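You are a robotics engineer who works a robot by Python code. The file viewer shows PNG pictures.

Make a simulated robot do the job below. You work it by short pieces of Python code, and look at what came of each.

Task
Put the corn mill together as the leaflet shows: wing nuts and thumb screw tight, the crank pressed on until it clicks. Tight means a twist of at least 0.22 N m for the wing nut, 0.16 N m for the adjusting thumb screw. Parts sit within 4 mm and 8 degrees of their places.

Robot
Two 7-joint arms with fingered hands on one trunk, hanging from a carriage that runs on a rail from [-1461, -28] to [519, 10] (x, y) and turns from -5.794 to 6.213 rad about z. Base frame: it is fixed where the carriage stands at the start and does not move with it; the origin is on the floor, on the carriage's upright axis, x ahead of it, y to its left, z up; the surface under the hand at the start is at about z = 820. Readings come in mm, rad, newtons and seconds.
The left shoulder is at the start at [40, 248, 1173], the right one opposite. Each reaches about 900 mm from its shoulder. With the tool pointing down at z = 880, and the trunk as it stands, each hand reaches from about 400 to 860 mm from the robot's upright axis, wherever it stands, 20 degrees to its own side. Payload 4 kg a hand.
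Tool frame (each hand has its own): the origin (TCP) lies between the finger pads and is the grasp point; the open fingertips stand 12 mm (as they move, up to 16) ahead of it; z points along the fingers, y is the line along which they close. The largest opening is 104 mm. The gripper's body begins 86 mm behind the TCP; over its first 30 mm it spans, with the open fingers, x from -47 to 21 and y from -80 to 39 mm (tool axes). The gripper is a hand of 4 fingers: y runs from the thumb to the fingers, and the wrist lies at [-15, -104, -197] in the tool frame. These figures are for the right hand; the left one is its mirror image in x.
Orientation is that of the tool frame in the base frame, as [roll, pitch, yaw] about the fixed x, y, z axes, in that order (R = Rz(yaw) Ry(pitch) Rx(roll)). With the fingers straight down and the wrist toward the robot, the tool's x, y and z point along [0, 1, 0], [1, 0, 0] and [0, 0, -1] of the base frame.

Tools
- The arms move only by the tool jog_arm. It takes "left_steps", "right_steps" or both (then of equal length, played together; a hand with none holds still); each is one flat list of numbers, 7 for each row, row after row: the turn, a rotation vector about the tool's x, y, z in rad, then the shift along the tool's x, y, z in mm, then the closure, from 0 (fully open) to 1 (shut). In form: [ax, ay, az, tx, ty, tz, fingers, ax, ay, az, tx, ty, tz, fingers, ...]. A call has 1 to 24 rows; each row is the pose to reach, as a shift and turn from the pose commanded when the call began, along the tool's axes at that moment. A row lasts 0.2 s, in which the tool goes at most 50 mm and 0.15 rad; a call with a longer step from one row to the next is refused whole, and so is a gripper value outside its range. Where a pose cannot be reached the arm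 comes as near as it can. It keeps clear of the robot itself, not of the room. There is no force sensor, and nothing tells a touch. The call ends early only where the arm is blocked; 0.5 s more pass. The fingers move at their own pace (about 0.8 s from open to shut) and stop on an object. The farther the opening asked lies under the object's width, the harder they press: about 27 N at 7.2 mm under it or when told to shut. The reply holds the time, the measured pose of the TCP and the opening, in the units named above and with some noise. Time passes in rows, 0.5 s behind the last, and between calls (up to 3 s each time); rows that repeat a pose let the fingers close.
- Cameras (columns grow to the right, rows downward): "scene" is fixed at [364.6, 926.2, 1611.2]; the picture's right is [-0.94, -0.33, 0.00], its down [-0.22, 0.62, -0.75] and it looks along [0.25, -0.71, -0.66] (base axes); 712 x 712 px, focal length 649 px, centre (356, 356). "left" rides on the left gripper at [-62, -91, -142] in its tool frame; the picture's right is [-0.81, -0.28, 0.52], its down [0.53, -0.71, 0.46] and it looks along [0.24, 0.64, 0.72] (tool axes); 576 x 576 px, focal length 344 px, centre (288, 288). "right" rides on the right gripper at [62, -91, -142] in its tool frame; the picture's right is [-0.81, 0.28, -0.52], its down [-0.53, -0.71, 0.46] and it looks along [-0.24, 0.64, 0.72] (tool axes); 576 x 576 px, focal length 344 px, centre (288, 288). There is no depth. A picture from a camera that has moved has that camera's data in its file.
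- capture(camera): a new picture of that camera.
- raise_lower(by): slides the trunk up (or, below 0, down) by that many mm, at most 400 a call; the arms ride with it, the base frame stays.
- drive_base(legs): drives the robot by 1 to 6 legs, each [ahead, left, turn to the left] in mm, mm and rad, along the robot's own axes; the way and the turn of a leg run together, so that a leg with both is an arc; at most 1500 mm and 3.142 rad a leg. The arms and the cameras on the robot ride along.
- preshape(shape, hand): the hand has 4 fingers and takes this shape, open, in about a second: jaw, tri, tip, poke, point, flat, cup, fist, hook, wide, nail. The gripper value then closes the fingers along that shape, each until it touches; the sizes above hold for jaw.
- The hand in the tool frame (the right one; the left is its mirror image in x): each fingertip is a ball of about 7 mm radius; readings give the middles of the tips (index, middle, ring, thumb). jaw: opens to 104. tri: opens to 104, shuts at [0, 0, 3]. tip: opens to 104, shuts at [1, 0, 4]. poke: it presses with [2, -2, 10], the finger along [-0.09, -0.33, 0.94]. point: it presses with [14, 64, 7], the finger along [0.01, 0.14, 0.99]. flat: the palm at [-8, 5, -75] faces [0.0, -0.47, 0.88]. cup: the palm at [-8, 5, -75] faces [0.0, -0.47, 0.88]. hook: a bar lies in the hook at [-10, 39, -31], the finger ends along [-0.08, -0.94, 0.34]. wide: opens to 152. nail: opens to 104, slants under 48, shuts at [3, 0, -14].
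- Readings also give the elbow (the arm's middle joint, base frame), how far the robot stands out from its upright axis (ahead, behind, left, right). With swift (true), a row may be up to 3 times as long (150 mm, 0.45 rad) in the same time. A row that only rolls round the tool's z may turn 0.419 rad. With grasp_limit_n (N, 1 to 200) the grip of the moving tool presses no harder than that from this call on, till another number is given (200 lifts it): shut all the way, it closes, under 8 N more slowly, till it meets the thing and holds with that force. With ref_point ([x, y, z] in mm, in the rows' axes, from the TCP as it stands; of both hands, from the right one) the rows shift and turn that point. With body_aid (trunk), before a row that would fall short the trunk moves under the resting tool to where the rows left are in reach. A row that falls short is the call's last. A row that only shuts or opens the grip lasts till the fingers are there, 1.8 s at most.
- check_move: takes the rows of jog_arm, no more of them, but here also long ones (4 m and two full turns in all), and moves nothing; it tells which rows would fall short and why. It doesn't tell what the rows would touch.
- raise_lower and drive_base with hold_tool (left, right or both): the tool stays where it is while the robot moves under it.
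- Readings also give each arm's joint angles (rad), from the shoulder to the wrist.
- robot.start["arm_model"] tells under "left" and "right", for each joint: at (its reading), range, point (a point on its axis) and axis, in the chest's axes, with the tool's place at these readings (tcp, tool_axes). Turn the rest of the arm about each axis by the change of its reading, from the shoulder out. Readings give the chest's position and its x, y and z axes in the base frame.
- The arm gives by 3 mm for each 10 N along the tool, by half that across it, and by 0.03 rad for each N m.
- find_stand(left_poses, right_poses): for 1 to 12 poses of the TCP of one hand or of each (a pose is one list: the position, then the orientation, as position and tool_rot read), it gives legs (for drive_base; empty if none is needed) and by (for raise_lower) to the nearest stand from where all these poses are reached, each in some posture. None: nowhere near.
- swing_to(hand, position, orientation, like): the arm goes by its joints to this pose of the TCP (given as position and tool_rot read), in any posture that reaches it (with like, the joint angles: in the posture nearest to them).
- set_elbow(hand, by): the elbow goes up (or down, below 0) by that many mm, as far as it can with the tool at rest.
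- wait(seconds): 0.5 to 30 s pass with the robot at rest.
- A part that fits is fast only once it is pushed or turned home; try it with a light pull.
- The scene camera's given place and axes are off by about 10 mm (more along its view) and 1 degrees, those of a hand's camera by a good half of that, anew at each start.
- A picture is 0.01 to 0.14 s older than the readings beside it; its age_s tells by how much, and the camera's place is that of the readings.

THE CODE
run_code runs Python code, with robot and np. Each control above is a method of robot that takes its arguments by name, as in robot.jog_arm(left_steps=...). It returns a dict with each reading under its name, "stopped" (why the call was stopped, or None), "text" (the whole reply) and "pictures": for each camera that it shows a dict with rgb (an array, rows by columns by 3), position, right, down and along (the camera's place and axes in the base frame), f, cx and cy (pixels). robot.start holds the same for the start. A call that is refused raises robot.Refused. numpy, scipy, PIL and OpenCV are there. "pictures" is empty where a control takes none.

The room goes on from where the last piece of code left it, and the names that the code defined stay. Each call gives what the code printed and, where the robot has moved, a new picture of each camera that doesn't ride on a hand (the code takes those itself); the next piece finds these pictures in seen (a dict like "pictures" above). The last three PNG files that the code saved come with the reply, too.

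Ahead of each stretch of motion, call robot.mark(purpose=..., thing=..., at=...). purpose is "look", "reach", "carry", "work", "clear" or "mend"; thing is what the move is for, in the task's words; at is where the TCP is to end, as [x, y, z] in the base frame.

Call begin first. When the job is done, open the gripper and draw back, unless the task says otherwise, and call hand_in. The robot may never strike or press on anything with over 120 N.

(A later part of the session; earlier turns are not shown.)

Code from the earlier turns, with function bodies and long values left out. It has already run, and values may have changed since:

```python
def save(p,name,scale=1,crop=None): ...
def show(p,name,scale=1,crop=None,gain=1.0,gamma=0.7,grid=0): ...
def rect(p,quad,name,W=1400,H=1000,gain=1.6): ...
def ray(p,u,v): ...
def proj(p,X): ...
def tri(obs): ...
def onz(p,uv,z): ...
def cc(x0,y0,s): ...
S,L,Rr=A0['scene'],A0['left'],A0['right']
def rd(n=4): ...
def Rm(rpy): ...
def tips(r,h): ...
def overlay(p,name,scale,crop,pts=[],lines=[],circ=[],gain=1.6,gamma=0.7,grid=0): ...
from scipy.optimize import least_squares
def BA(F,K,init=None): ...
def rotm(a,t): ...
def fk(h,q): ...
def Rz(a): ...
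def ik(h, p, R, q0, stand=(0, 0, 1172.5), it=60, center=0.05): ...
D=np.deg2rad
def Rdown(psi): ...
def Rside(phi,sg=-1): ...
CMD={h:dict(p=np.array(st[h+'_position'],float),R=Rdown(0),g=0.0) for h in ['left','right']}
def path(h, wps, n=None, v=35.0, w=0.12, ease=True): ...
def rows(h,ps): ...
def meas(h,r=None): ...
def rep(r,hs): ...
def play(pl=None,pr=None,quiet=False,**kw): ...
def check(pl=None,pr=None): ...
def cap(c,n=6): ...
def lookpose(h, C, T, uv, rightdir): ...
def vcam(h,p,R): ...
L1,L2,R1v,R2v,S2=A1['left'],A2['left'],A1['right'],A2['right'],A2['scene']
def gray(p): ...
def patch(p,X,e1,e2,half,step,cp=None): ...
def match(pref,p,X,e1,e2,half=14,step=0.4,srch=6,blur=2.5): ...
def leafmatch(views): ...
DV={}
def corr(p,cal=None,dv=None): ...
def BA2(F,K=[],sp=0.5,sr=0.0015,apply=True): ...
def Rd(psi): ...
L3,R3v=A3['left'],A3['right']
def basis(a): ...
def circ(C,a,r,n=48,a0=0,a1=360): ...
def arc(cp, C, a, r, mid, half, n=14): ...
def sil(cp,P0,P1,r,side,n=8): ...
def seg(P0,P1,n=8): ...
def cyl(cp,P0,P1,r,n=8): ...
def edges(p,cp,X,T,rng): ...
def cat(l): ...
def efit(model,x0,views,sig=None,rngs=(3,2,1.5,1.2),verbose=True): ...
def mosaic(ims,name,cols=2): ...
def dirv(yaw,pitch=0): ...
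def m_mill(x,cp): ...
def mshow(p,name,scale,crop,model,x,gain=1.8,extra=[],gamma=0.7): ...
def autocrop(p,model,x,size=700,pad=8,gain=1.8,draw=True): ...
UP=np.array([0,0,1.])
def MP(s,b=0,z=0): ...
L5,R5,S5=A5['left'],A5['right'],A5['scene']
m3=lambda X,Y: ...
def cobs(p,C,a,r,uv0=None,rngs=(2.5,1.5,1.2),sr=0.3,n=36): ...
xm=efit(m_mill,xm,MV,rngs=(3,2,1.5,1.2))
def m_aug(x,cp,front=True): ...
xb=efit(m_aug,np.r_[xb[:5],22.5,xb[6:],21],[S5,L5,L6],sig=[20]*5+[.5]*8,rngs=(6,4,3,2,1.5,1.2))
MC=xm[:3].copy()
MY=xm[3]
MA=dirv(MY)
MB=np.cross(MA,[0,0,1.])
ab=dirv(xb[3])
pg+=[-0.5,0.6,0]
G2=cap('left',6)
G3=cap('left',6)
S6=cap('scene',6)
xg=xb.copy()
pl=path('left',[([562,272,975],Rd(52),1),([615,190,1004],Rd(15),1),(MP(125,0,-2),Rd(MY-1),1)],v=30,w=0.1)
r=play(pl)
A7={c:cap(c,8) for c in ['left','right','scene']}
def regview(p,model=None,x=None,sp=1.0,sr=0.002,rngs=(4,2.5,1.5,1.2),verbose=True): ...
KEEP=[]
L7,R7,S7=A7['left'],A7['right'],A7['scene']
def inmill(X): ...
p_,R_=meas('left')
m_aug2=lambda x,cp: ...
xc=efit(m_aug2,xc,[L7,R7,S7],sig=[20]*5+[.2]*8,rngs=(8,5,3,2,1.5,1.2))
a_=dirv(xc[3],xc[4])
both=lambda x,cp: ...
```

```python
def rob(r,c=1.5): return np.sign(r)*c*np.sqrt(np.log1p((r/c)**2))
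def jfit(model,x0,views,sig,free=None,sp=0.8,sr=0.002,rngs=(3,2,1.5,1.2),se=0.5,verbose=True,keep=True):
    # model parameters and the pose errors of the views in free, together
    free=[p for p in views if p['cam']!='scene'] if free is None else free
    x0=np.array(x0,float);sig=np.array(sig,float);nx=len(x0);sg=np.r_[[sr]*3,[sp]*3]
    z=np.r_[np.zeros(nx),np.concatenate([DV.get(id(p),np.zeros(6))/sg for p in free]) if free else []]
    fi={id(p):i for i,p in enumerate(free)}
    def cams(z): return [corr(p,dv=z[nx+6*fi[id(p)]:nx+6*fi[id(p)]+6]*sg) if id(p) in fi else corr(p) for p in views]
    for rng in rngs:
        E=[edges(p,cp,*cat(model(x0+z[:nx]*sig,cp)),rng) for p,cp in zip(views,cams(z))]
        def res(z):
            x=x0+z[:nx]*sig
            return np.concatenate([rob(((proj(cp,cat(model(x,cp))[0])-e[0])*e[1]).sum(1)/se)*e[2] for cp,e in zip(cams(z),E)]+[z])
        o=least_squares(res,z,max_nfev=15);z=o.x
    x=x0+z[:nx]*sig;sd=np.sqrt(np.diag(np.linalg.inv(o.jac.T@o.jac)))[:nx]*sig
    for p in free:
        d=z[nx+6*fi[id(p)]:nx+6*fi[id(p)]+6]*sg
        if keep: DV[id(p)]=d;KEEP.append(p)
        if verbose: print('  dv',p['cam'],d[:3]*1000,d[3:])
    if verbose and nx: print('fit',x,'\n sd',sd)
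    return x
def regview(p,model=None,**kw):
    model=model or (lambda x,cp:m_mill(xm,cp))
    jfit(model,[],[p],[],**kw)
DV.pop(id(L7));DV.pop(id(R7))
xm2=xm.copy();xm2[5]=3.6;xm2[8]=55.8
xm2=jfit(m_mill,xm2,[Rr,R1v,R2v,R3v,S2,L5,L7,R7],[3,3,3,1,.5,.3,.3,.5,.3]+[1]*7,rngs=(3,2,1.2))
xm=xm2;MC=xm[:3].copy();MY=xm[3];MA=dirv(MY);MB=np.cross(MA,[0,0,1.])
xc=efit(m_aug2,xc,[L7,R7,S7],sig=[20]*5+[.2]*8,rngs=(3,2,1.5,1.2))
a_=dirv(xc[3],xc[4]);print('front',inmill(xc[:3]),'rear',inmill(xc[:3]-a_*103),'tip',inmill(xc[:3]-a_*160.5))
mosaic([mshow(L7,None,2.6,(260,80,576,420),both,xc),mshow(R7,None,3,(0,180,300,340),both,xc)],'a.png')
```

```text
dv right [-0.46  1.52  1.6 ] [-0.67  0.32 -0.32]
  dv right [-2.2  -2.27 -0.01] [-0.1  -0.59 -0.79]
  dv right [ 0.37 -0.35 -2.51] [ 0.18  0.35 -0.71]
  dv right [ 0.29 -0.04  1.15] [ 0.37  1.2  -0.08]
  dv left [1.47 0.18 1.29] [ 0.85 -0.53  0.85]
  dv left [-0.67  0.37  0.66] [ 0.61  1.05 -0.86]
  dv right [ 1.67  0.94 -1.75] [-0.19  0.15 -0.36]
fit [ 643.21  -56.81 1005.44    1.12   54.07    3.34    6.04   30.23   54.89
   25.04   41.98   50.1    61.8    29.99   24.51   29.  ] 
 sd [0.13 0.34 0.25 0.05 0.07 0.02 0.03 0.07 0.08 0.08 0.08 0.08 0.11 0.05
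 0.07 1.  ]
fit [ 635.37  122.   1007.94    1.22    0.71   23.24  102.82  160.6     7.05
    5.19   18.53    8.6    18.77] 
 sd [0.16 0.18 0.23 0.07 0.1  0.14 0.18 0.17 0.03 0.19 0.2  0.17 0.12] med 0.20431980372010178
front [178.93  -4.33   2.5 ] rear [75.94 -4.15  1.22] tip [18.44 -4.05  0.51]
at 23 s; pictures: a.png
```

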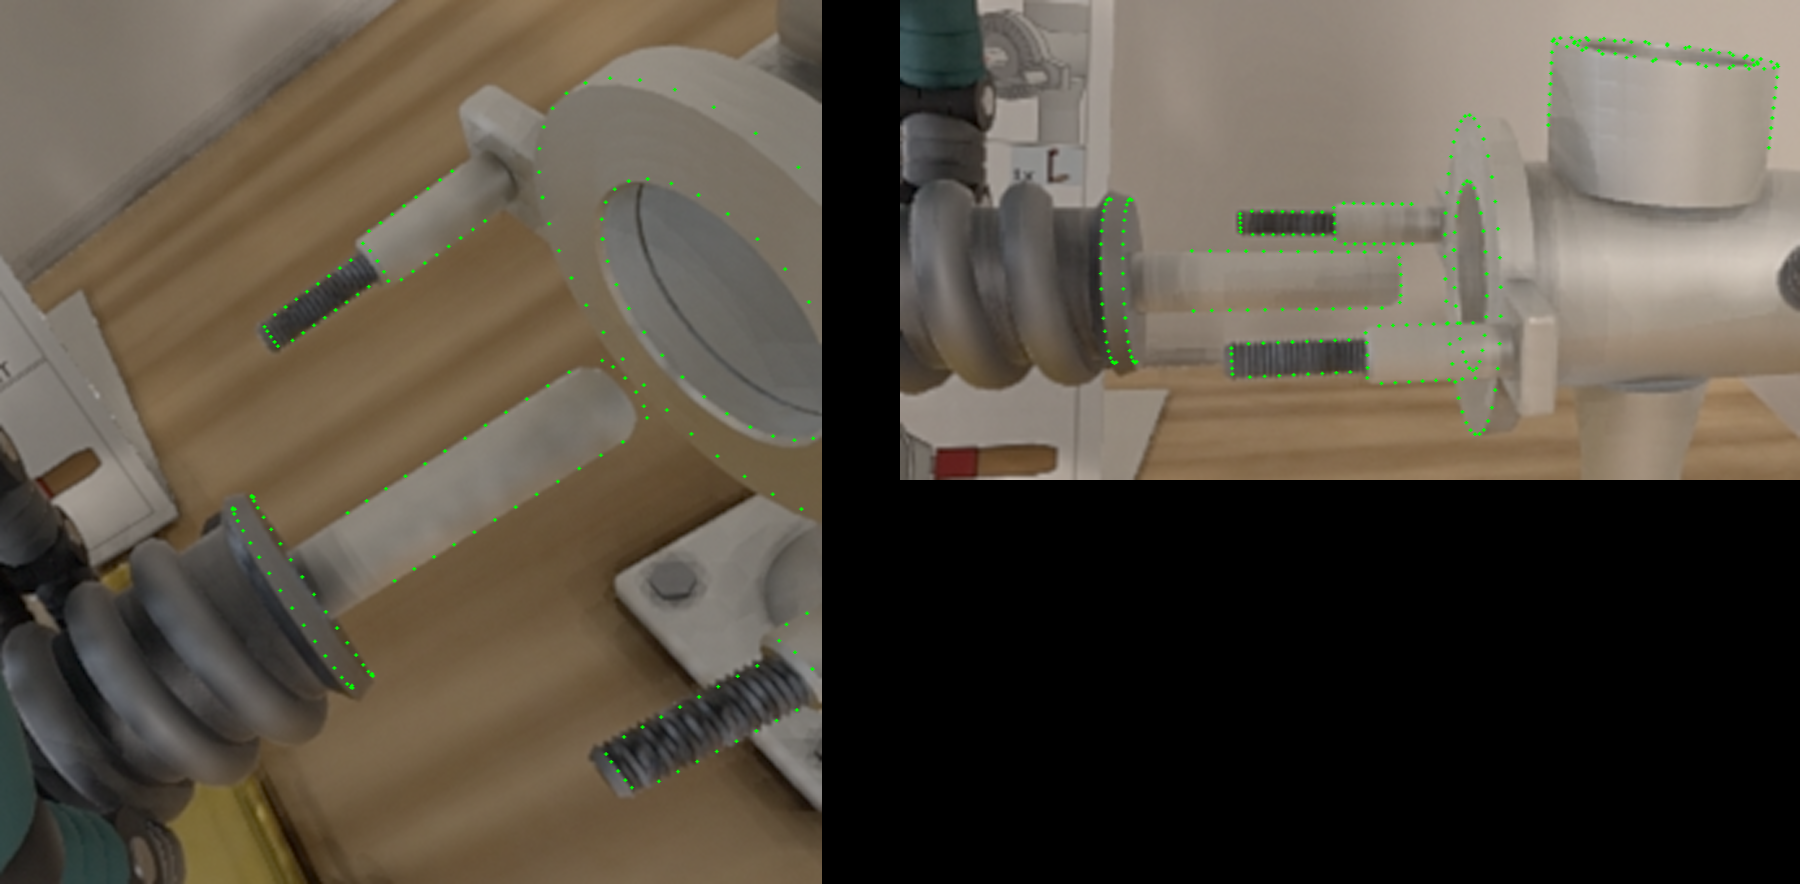

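```python
c=CMD['left'];p0=c['p']+MB*4.0-UP*1.4
R_=rotm(MB,D(-0.6))@c['R']
r=play(path('left',[(p0-MA*25,R_,1),(p0-MA*68,R_,1)],n=5))
A8={c:cap(c,6) for c in ['left','right']};L8,R8=A8['left'],A8['right']
regview(R8)
xd=xc.copy();xd[:3]=MP(178.9-68,0,0);xd[4]=0
mosaic([mshow(L8,None,2.4,(200,150,576,500),both,xd),mshow(R8,None,3,(0,180,300,340),both,xd)],'a.png')
```

```text
left t 24.2 pos [ 645.4   -0.2 1003.8] d [-1.35 -0.35  1.24] drot(deg) [-0.03  0.16 -0.  ] gap 32.9 q [ 1.28  0.23 -1.09  1.42  0.66 -1.55  0.97]
  dv right [1.78 0.7  0.39] [-0.3   1.19 -1.27]
at 24 s; pictures: scene, a.png
```

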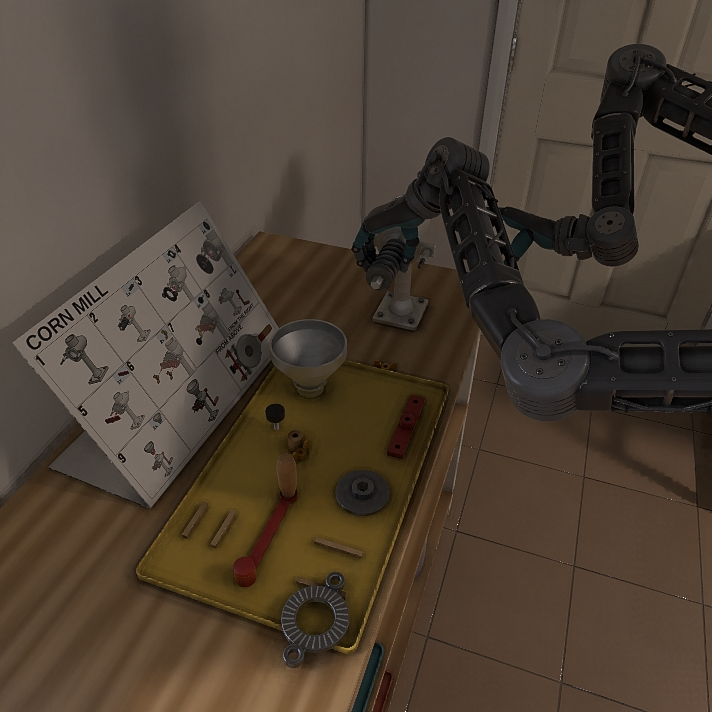

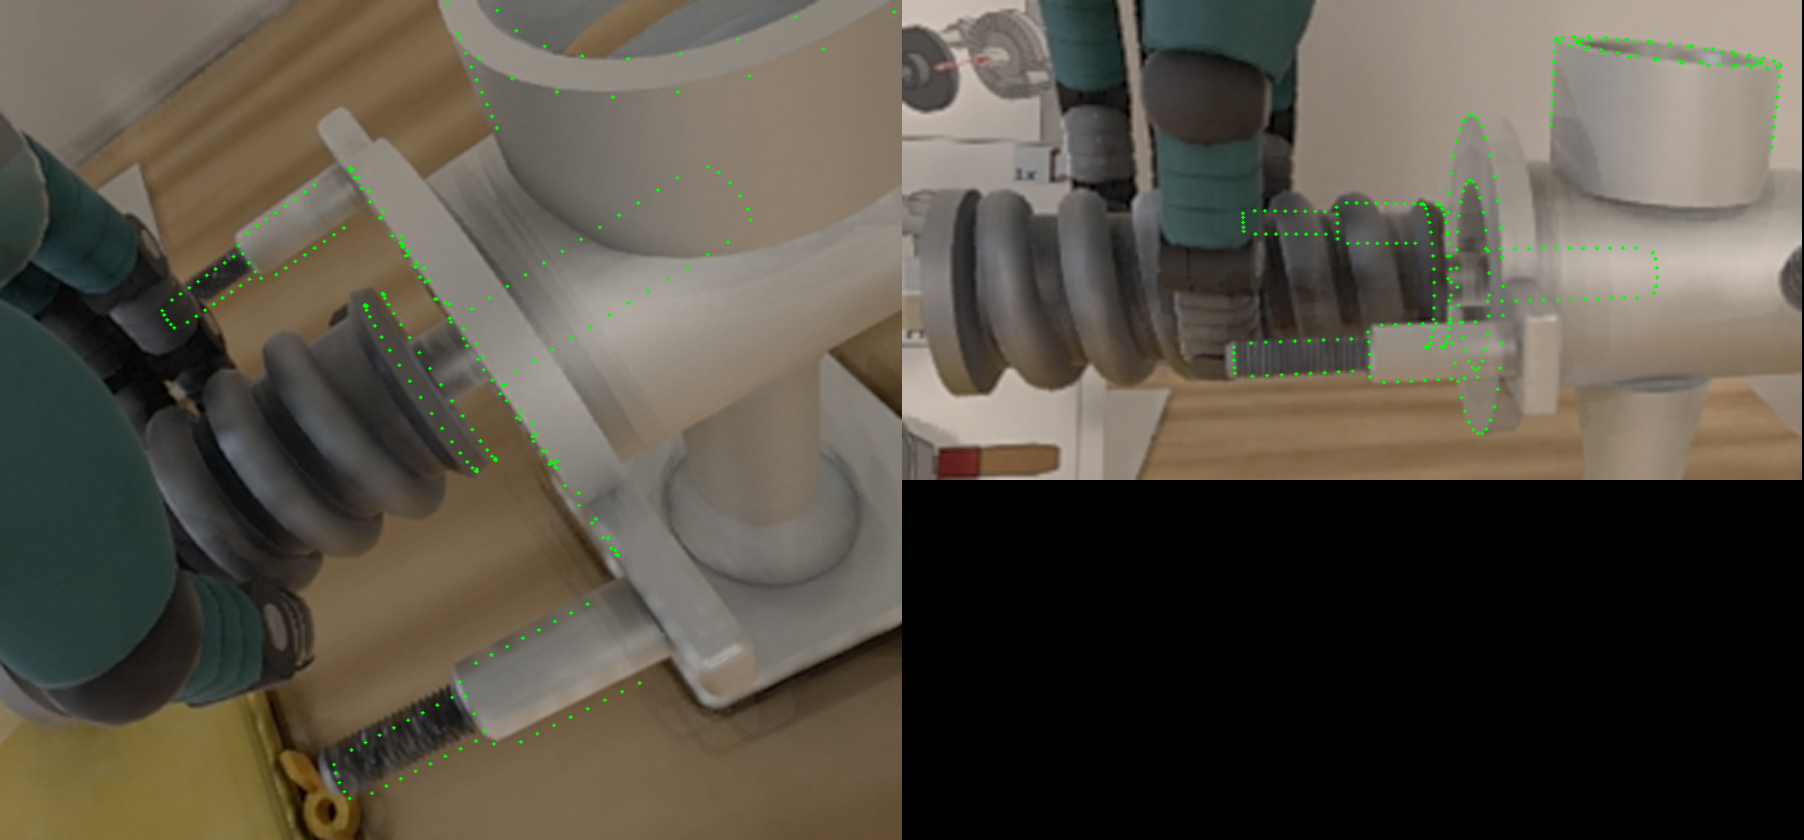

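```python
def m_mill(x,cp):
    C=x[:3];a=dirv(x[3]);b=np.cross(a,[0,0,1.]);hs,rt,rp,lp,lt,rb,rf,ys,zs,ro,ri,tf=x[4:]
    out=[];fr=(cp['position']-C)@a>0
    for s in (-1,1):
        P=C+s*hs*b
        out+=cyl(cp,P+a*(lp+3),P+a*(lt-3),rt)+cyl(cp,P+a*8,P+a*(lp-3),rp)
        out+=[arc(cp,P+a*lt,a,rt-.5,180 if (cp['position']-P-a*lt)@a>0 else 0,50,5),arc(cp,P+a*lp,a,rp,0,50,5)]
    out+=[circ(C,a,rb,30 if cp['fr'] else 2),circ(C,a,rf,40) if cp['fr'] else arc(cp,C,a,rf,0,75,20),arc(cp,C-a*tf,a,rf,0,75,16)]
    T=C-a*ys+[0,0,zs];out+=[circ(T,[0,0,1],ro,30),circ(T,[0,0,1],ri,30)]+cyl(cp,T-[0,0,3],T-[0,0,22],ro)
    return out
_corr=corr
def corr(p,cal=None,dv=None):
    q=_corr(p,cal,dv);q['fr']=p['position'][1]>-35;return q
x0=xm.copy();x0[:3]+=MA*0.8;x0[7]=29.5;x0[8]=55.3;x0[11]=51;x0[15]=8
for p in (L7,L5): DV.pop(id(p),None)
MV=[Rr,R1v,R2v,R3v,S2,L5,L7,R7,L8]
xm=jfit(m_mill,x0,MV,[3,3,3,1,.5,.3,.3,.5,.5]+[1]*7,rngs=(5,3,2,1.2),sp=1.0)
MC=xm[:3].copy();MY=xm[3];MA=dirv(MY);MB=np.cross(MA,[0,0,1.])
regview(R8)
def m_aug3(x,cp):
    C=x[:3];a=dirv(x[3],x[4]);out=[arc(cp,C-a*103,a,19,0,95,20),arc(cp,C-a*99,a,21,0,95,20)]+cyl(cp,C-a*106,C-a*110,7,3)
    if cp['cam']!='left': out+=[arc(cp,C,a,22.7,0,95,20),arc(cp,C-a*5.2,a,22.7,0,95,20)]
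    return out
xd=efit(m_aug3,xd[:5],[L8,R8],sig=[5,5,5,.5,1],rngs=(4,3,2,1.2))
a_=dirv(xd[3],xd[4]);print('front',inmill(xd[:3]),'rear',inmill(xd[:3]-a_*103))
both=lambda x,cp:m_aug3(x,cp)+m_mill(xm,cp)
mosaic([mshow(L8,None,2.4,(200,150,576,500),both,xd),mshow(R8,None,3,(0,180,300,340),both,xd),mshow(L7,None,2.4,(260,80,576,420),m_mill,xm)],'a.png')
```

```text
dv right [0.06 1.99 1.84] [-1.15  0.21 -0.71]
  dv right [-1.63 -1.83  0.71] [-0.54 -0.53 -1.08]
  dv right [ 0.84 -0.53 -0.77] [-0.15  0.53 -0.81]
  dv right [0.77 0.37 1.98] [-0.2   1.28 -0.29]
  dv left [ 0.55 -0.97  1.02] [ 1.06 -0.89  1.36]
  dv left [ 0.75 -1.3   0.99] [ 1.94  0.27 -0.25]
  dv right [ 1.61  1.45 -0.62] [-0.82  0.13 -0.46]
  dv left [-4.84  2.65 -3.39] [ 0.21  0.23 -0.88]
fit [ 643.18  -56.3  1005.58    1.04   54.12    3.37    6.03   30.08   54.93
   25.29   41.79   50.12   61.64   30.02   24.45    8.15] 
 sd [0.14 0.37 0.26 0.05 0.07 0.02 0.02 0.06 0.09 0.07 0.07 0.08 0.11 0.05
 0.05 0.05]
  dv right [2.08 0.64 1.19] [-0.78  1.24 -1.26]
fit [ 642.45   55.16 1002.78    0.64   -0.95] 
 sd [0.2  0.04 0.1  0.11 0.09] med 0.24985074515599132
front [111.45   1.29  -2.81] rear [ 8.47  0.57 -1.11]
at 24 s; pictures: a.png
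```

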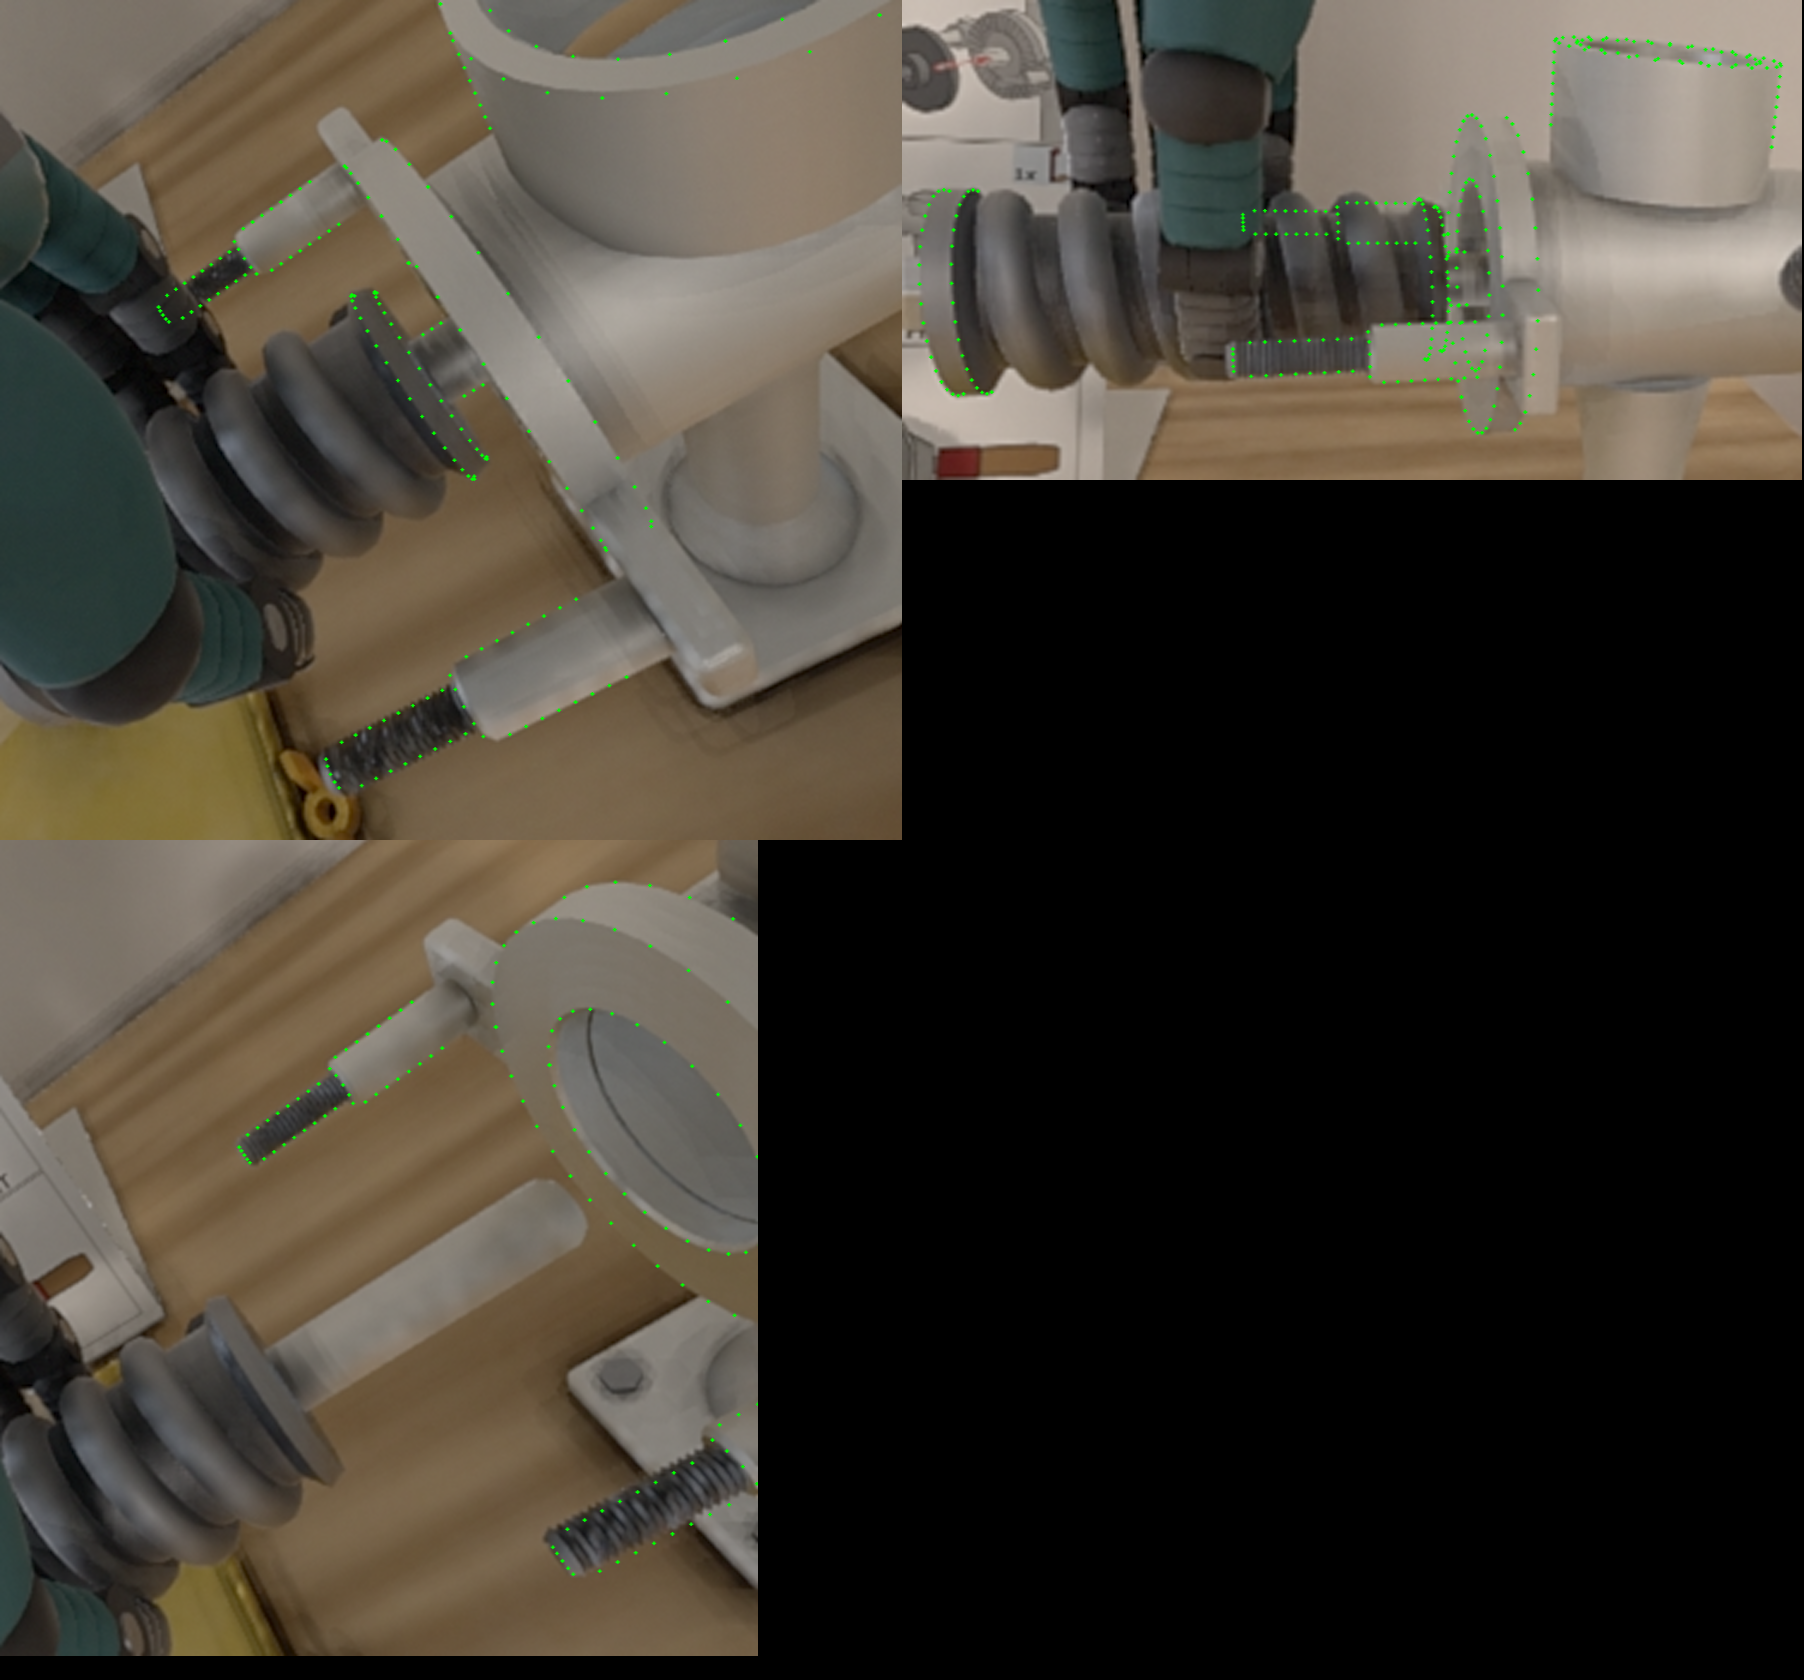

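```python
c=CMD['left'];p0=c['p']-MB*0.8+UP*1.8;R_=rotm(MB,D(0.8))@c['R']
r=play(path('left',[(p0-MA*5,R_,1),(p0-MA*37.5,R_,1)],n=6));print(r['left_fingertips'],inmill(meas('left')[0]))
A9={c:cap(c,6) for c in ['left','right']};L9,R9=A9['left'],A9['right']
regview(R9)
xe=np.r_[MP(74,0,0),MY,0]
mosaic([mshow(L9,None,2.4,(200,150,576,500),None,xe),mshow(R9,None,4,(40,180,260,340),m_aug3,xe)],'a.png')
```

```text
left t 25.6 pos [ 646.1  -37.  1006.1] d [-0.53  0.36  1.74] drot(deg) [-0.03  0.03 -0.06] gap 33.1 q [ 1.32  0.13 -1.13  1.32  0.65 -1.55  0.99]
[[-6.5, 24.7, 3.9], [10.5, 25.8, 3.8], [26.7, 25.9, 0.4], [0.7, -29.1, 2.5]] [19.24  3.26  0.52]
  dv right [-0.26  0.11 -0.49] [-0.53  0.66 -1.65]
at 26 s; pictures: scene, a.png
```

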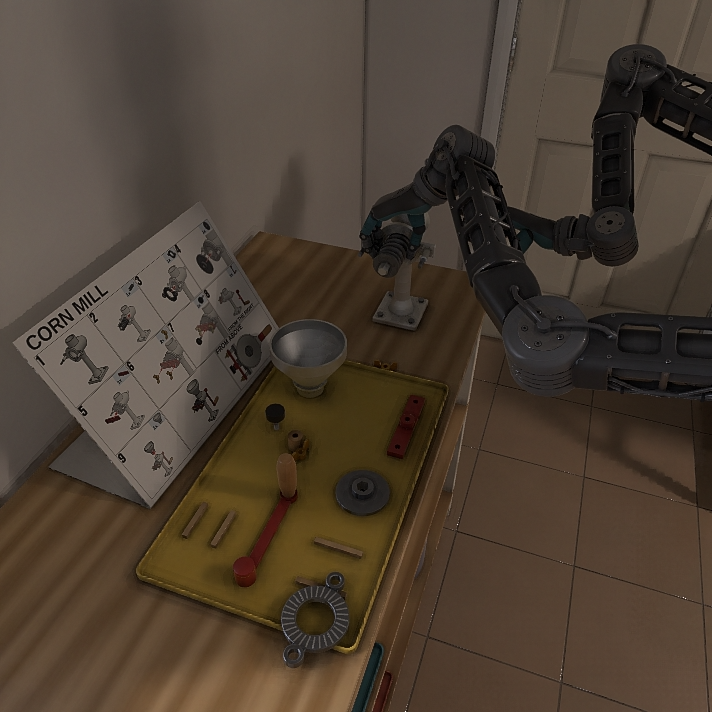

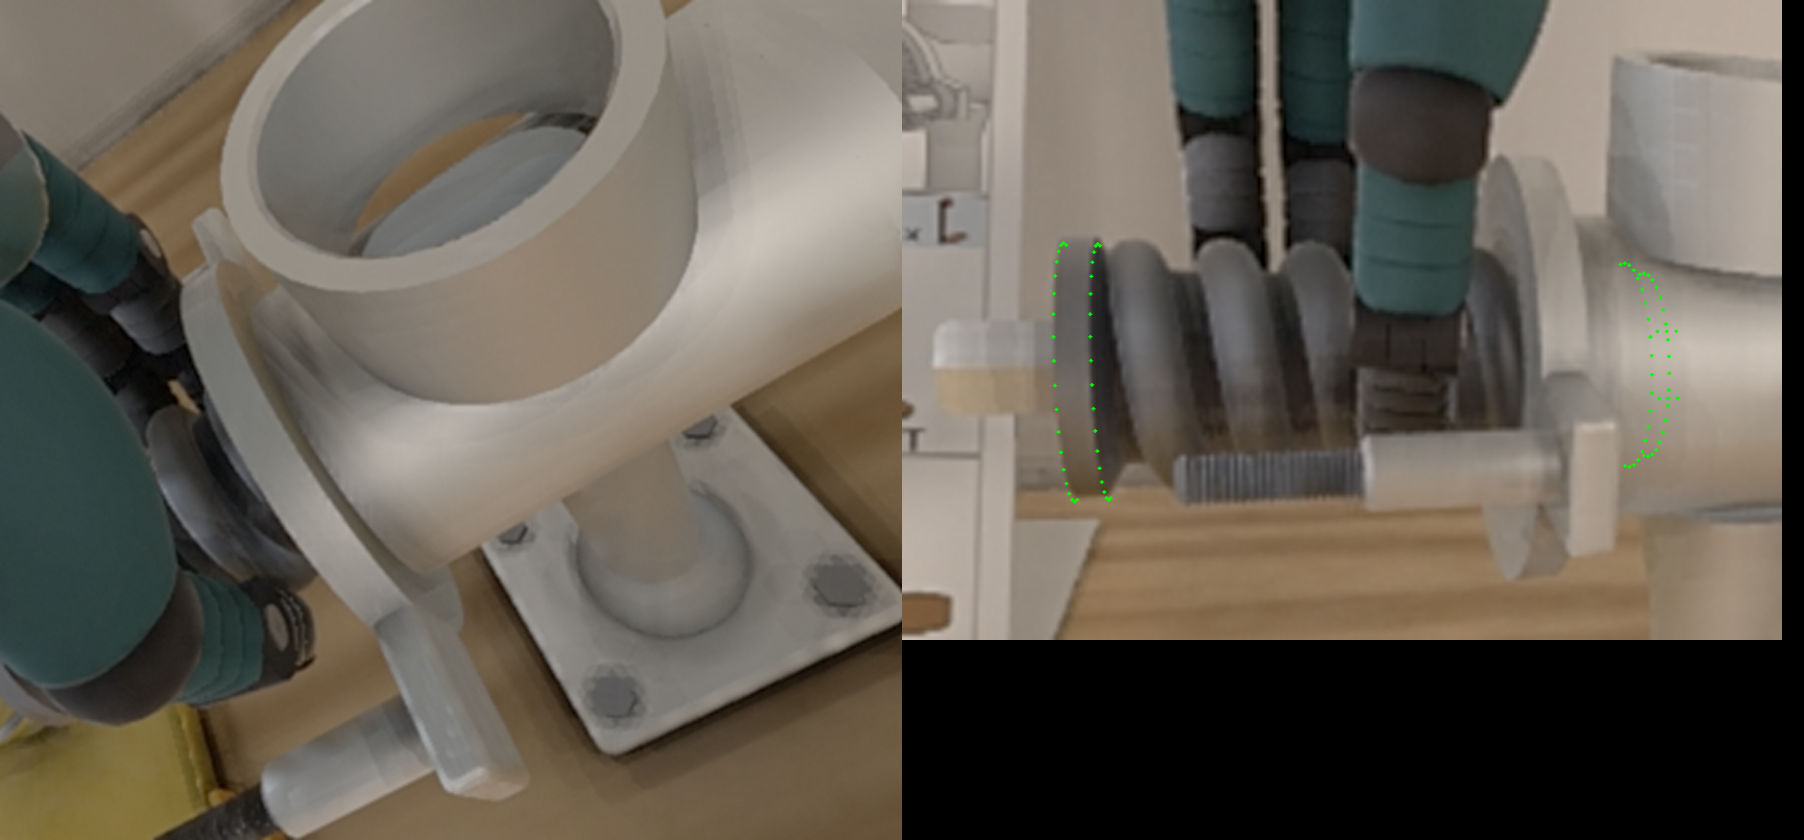

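```python
robot.mark(purpose='reach',thing='auger',at=MP(84).tolist())
c=CMD['left'];p0=c['p'].copy();Rq=Rd(MY)
r=play([(p0,c['R'],0.60),(p0-MB*0.7,c['R'],0.54),(p0-MB*1.5,c['R'],0.49),(p0-MB*1.5,c['R'],0.48)])
print(r['left_fingertips'])
R10=cap('right',6);regview(R10)
mshow(R10,'a.png',5,(40,180,260,340),m_aug3,xe);
```

```text
left t 27.5 pos [ 643.1  -37.9 1007.9] d [-2.03 -0.51  3.54] drot(deg) [-0.09 -0.5   0.05] gap 55.3 q [ 1.32  0.13 -1.13  1.34  0.65 -1.56  1.  ]
[[-6.5, 32.8, 3.6], [11.1, 37.7, 4.4], [26.9, 34.3, 0.6], [-0.3, -35.0, 2.7]]
  dv right [1.27 1.23 0.53] [-0.98  0.99 -1.3 ]
at 28 s; pictures: scene, a.png
```

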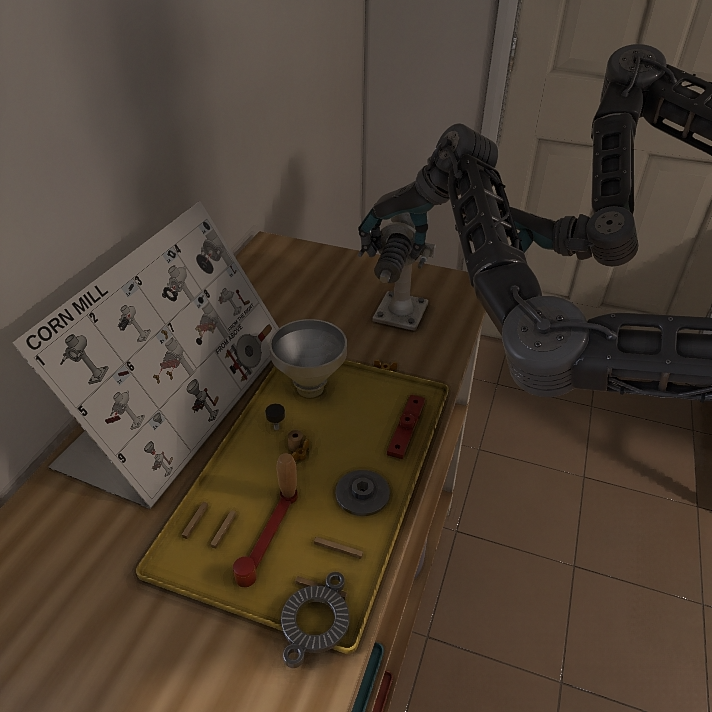

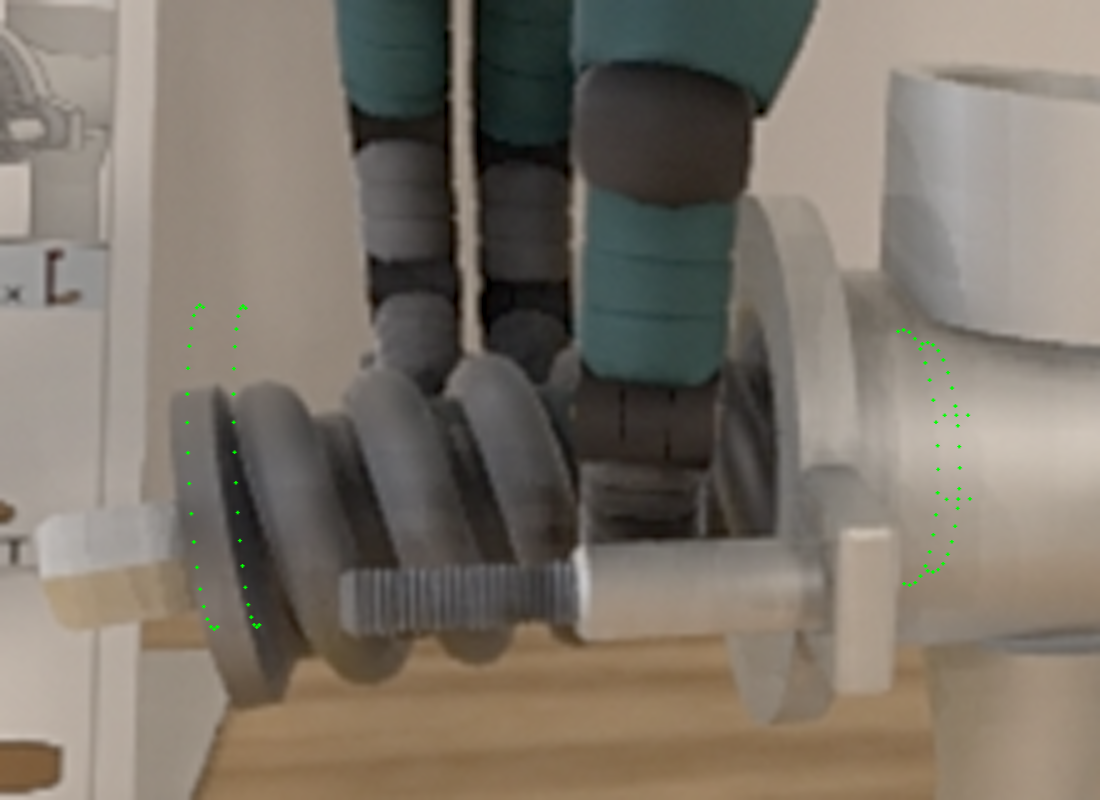

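```python
S10=cap('scene',6)
def m_augf(x,cp):
    C=x[:3];a=dirv(x[3],x[4])
    return [arc(cp,C,a,22.7,0,95,20),arc(cp,C-a*5.2,a,22.7,0,95,20)]+cyl(cp,C+a*6,C+a*16,8.5,4)
xe=efit(m_augf,np.r_[MP(73,0,-12),MY,-8],[R10,S10],sig=[5,5,5,2,5],rngs=(4,3,2,1.2))
ae=dirv(xe[3],xe[4]);hx=xe[:3]+ae*12;print(inmill(xe[:3]),inmill(hx))
mosaic([autocrop(p,m_augf,xe,pad=20) for p in (R10,S10)],'a.png')
```

```text
fit [639.64  18.04 994.04   2.27  -7.55] 
 sd [0.13 0.12 0.1  0.36 0.2 ] med 0.18683399175413437
[ 74.39  -2.19 -11.54] [ 86.28  -2.45 -13.12]
at 28 s; pictures: a.png
```

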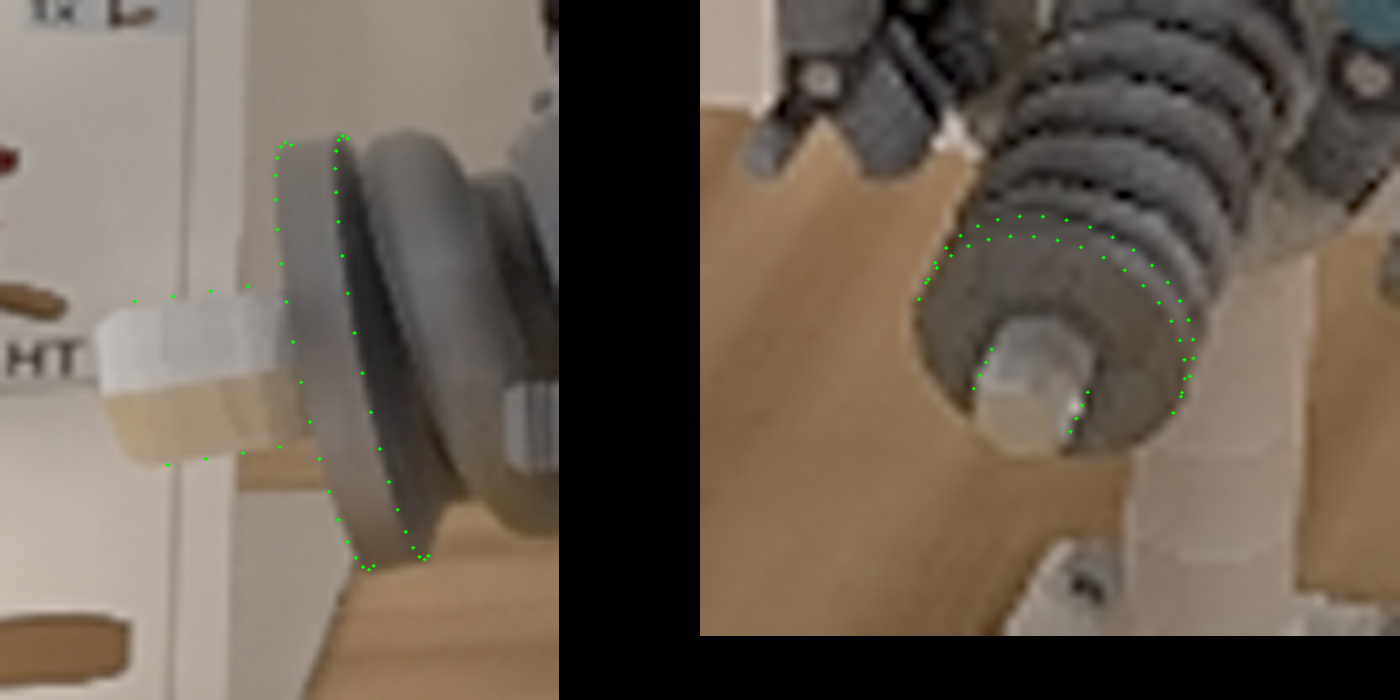

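```python
OFF=np.array([-1.0,0.,1.3])  # measured minus commanded, left hand pointing down
Rh=rotm(MB,D(-6))@Rd(MY+12)
hx=xe[:3]+ae*11.0
ph=hx-Rh@np.array([-3,0,3.5])-OFF-UP*0.7
pl=path('left',[(MP(50,0,-2)-OFF,Rd(MY+1),.48),(ph,Rh,.48)],n=6)
r=play(pl)
r=play([(ph,Rh,1.0)],grasp_limit_n=15);print(r['left_fingertips'])
A11={c:cap(c,6) for c in ['left','right']};L11,R11=A11['left'],A11['right']
regview(R11)
mosaic([mshow(L11,None,2.4,(200,150,576,500),m_augf,xe),mshow(R11,None,4,(0,180,220,340),m_augf,xe)],'a.png')
```

```text
left t 29.1 pos [639.9  32.4 994.4] d [0.37 0.2  0.63] drot(deg) [-0.21 -0.01 -0.09] gap 54.9 q [ 1.22  0.3  -1.06  1.51  0.62 -1.62  1.19]
left t 31.2 pos [640.   32.4 994.6] d [0.47 0.2  0.83] drot(deg) [-0.05  0.09 -0.04] gap 6.8 q [ 1.22  0.3  -1.06  1.51  0.62 -1.62  1.19]
[[-5.8, 12.9, 3.7], [10.8, 6.5, 3.2], [27.2, 5.5, 1.5], [0.4, -16.0, 3.4]]
  dv right [ 3.09 -0.59  1.15] [-0.99  0.63 -0.5 ]
at 31 s; pictures: scene, a.png
```

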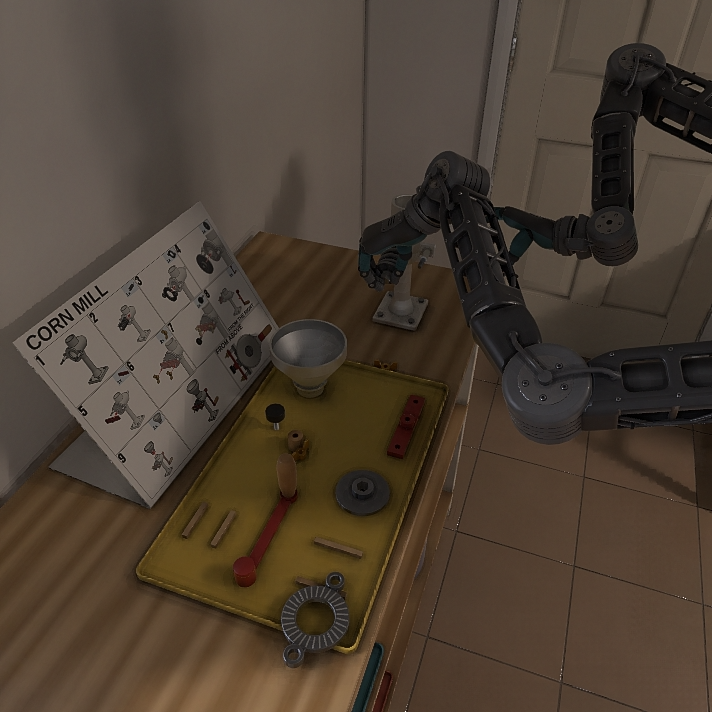

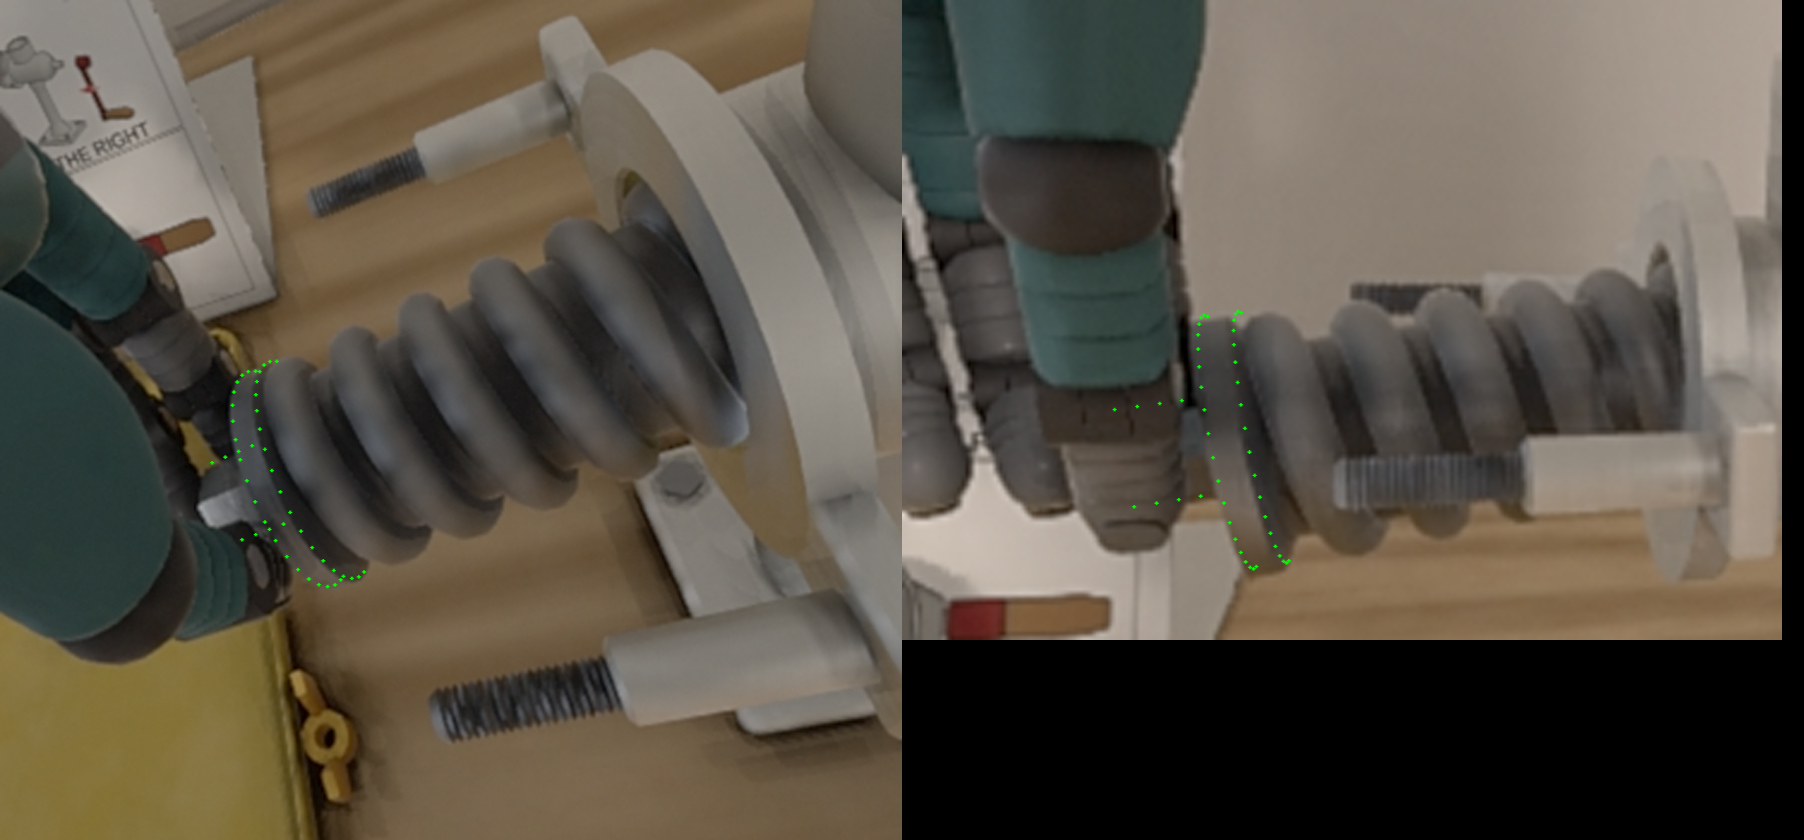

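```python
robot.mark(purpose='work',thing='auger',at=MP(22).tolist())
Rh2=Rd(MY+12)
def hexpose(s,b=0,z=0): return MP(s,b,z)-Rh2@np.array([-3,-1.5,3.5])-OFF
print(inmill(CMD['left']['p']),inmill(hexpose(85)))
r=play(path('left',[(hexpose(84,0,-0.3),Rh2,1),(hexpose(72,0,-0.3),Rh2,1),(hexpose(48,0,-0.5),Rh2,1)],n=8,v=12));print(r['left_fingertips'],inmill(meas('left')[0]))
A12={c:cap(c,6) for c in ['left','right']};L12,R12=A12['left'],A12['right']
regview(R12)
xe2=np.r_[MP(37,0,-1),MY,0]
mosaic([mshow(L12,None,2.4,(200,150,576,500),m_augf,xe2),mshow(R12,None,4,(60,180,280,340),m_augf,xe2)],'a.png')
```

```text
[ 88.56  -2.05 -11.81] [88.23  1.84  2.2 ]
left t 33.2 pos [ 643.4   -3.7 1008.5] d [-0.7   1.35  1.22] drot(deg) [0.01 0.21 0.15] gap 4.2 q [ 1.3   0.15 -1.11  1.36  0.58 -1.69  1.17]
[[-6.3, 14.7, 5.7], [11.2, 2.0, 2.0], [27.3, 4.4, 0.2], [0.8, -9.2, 2.1]] [52.59  1.17  2.92]
  dv right [ 2.81 -0.64  1.75] [-1.06  0.48 -0.69]
at 33 s; pictures: scene, a.png
```

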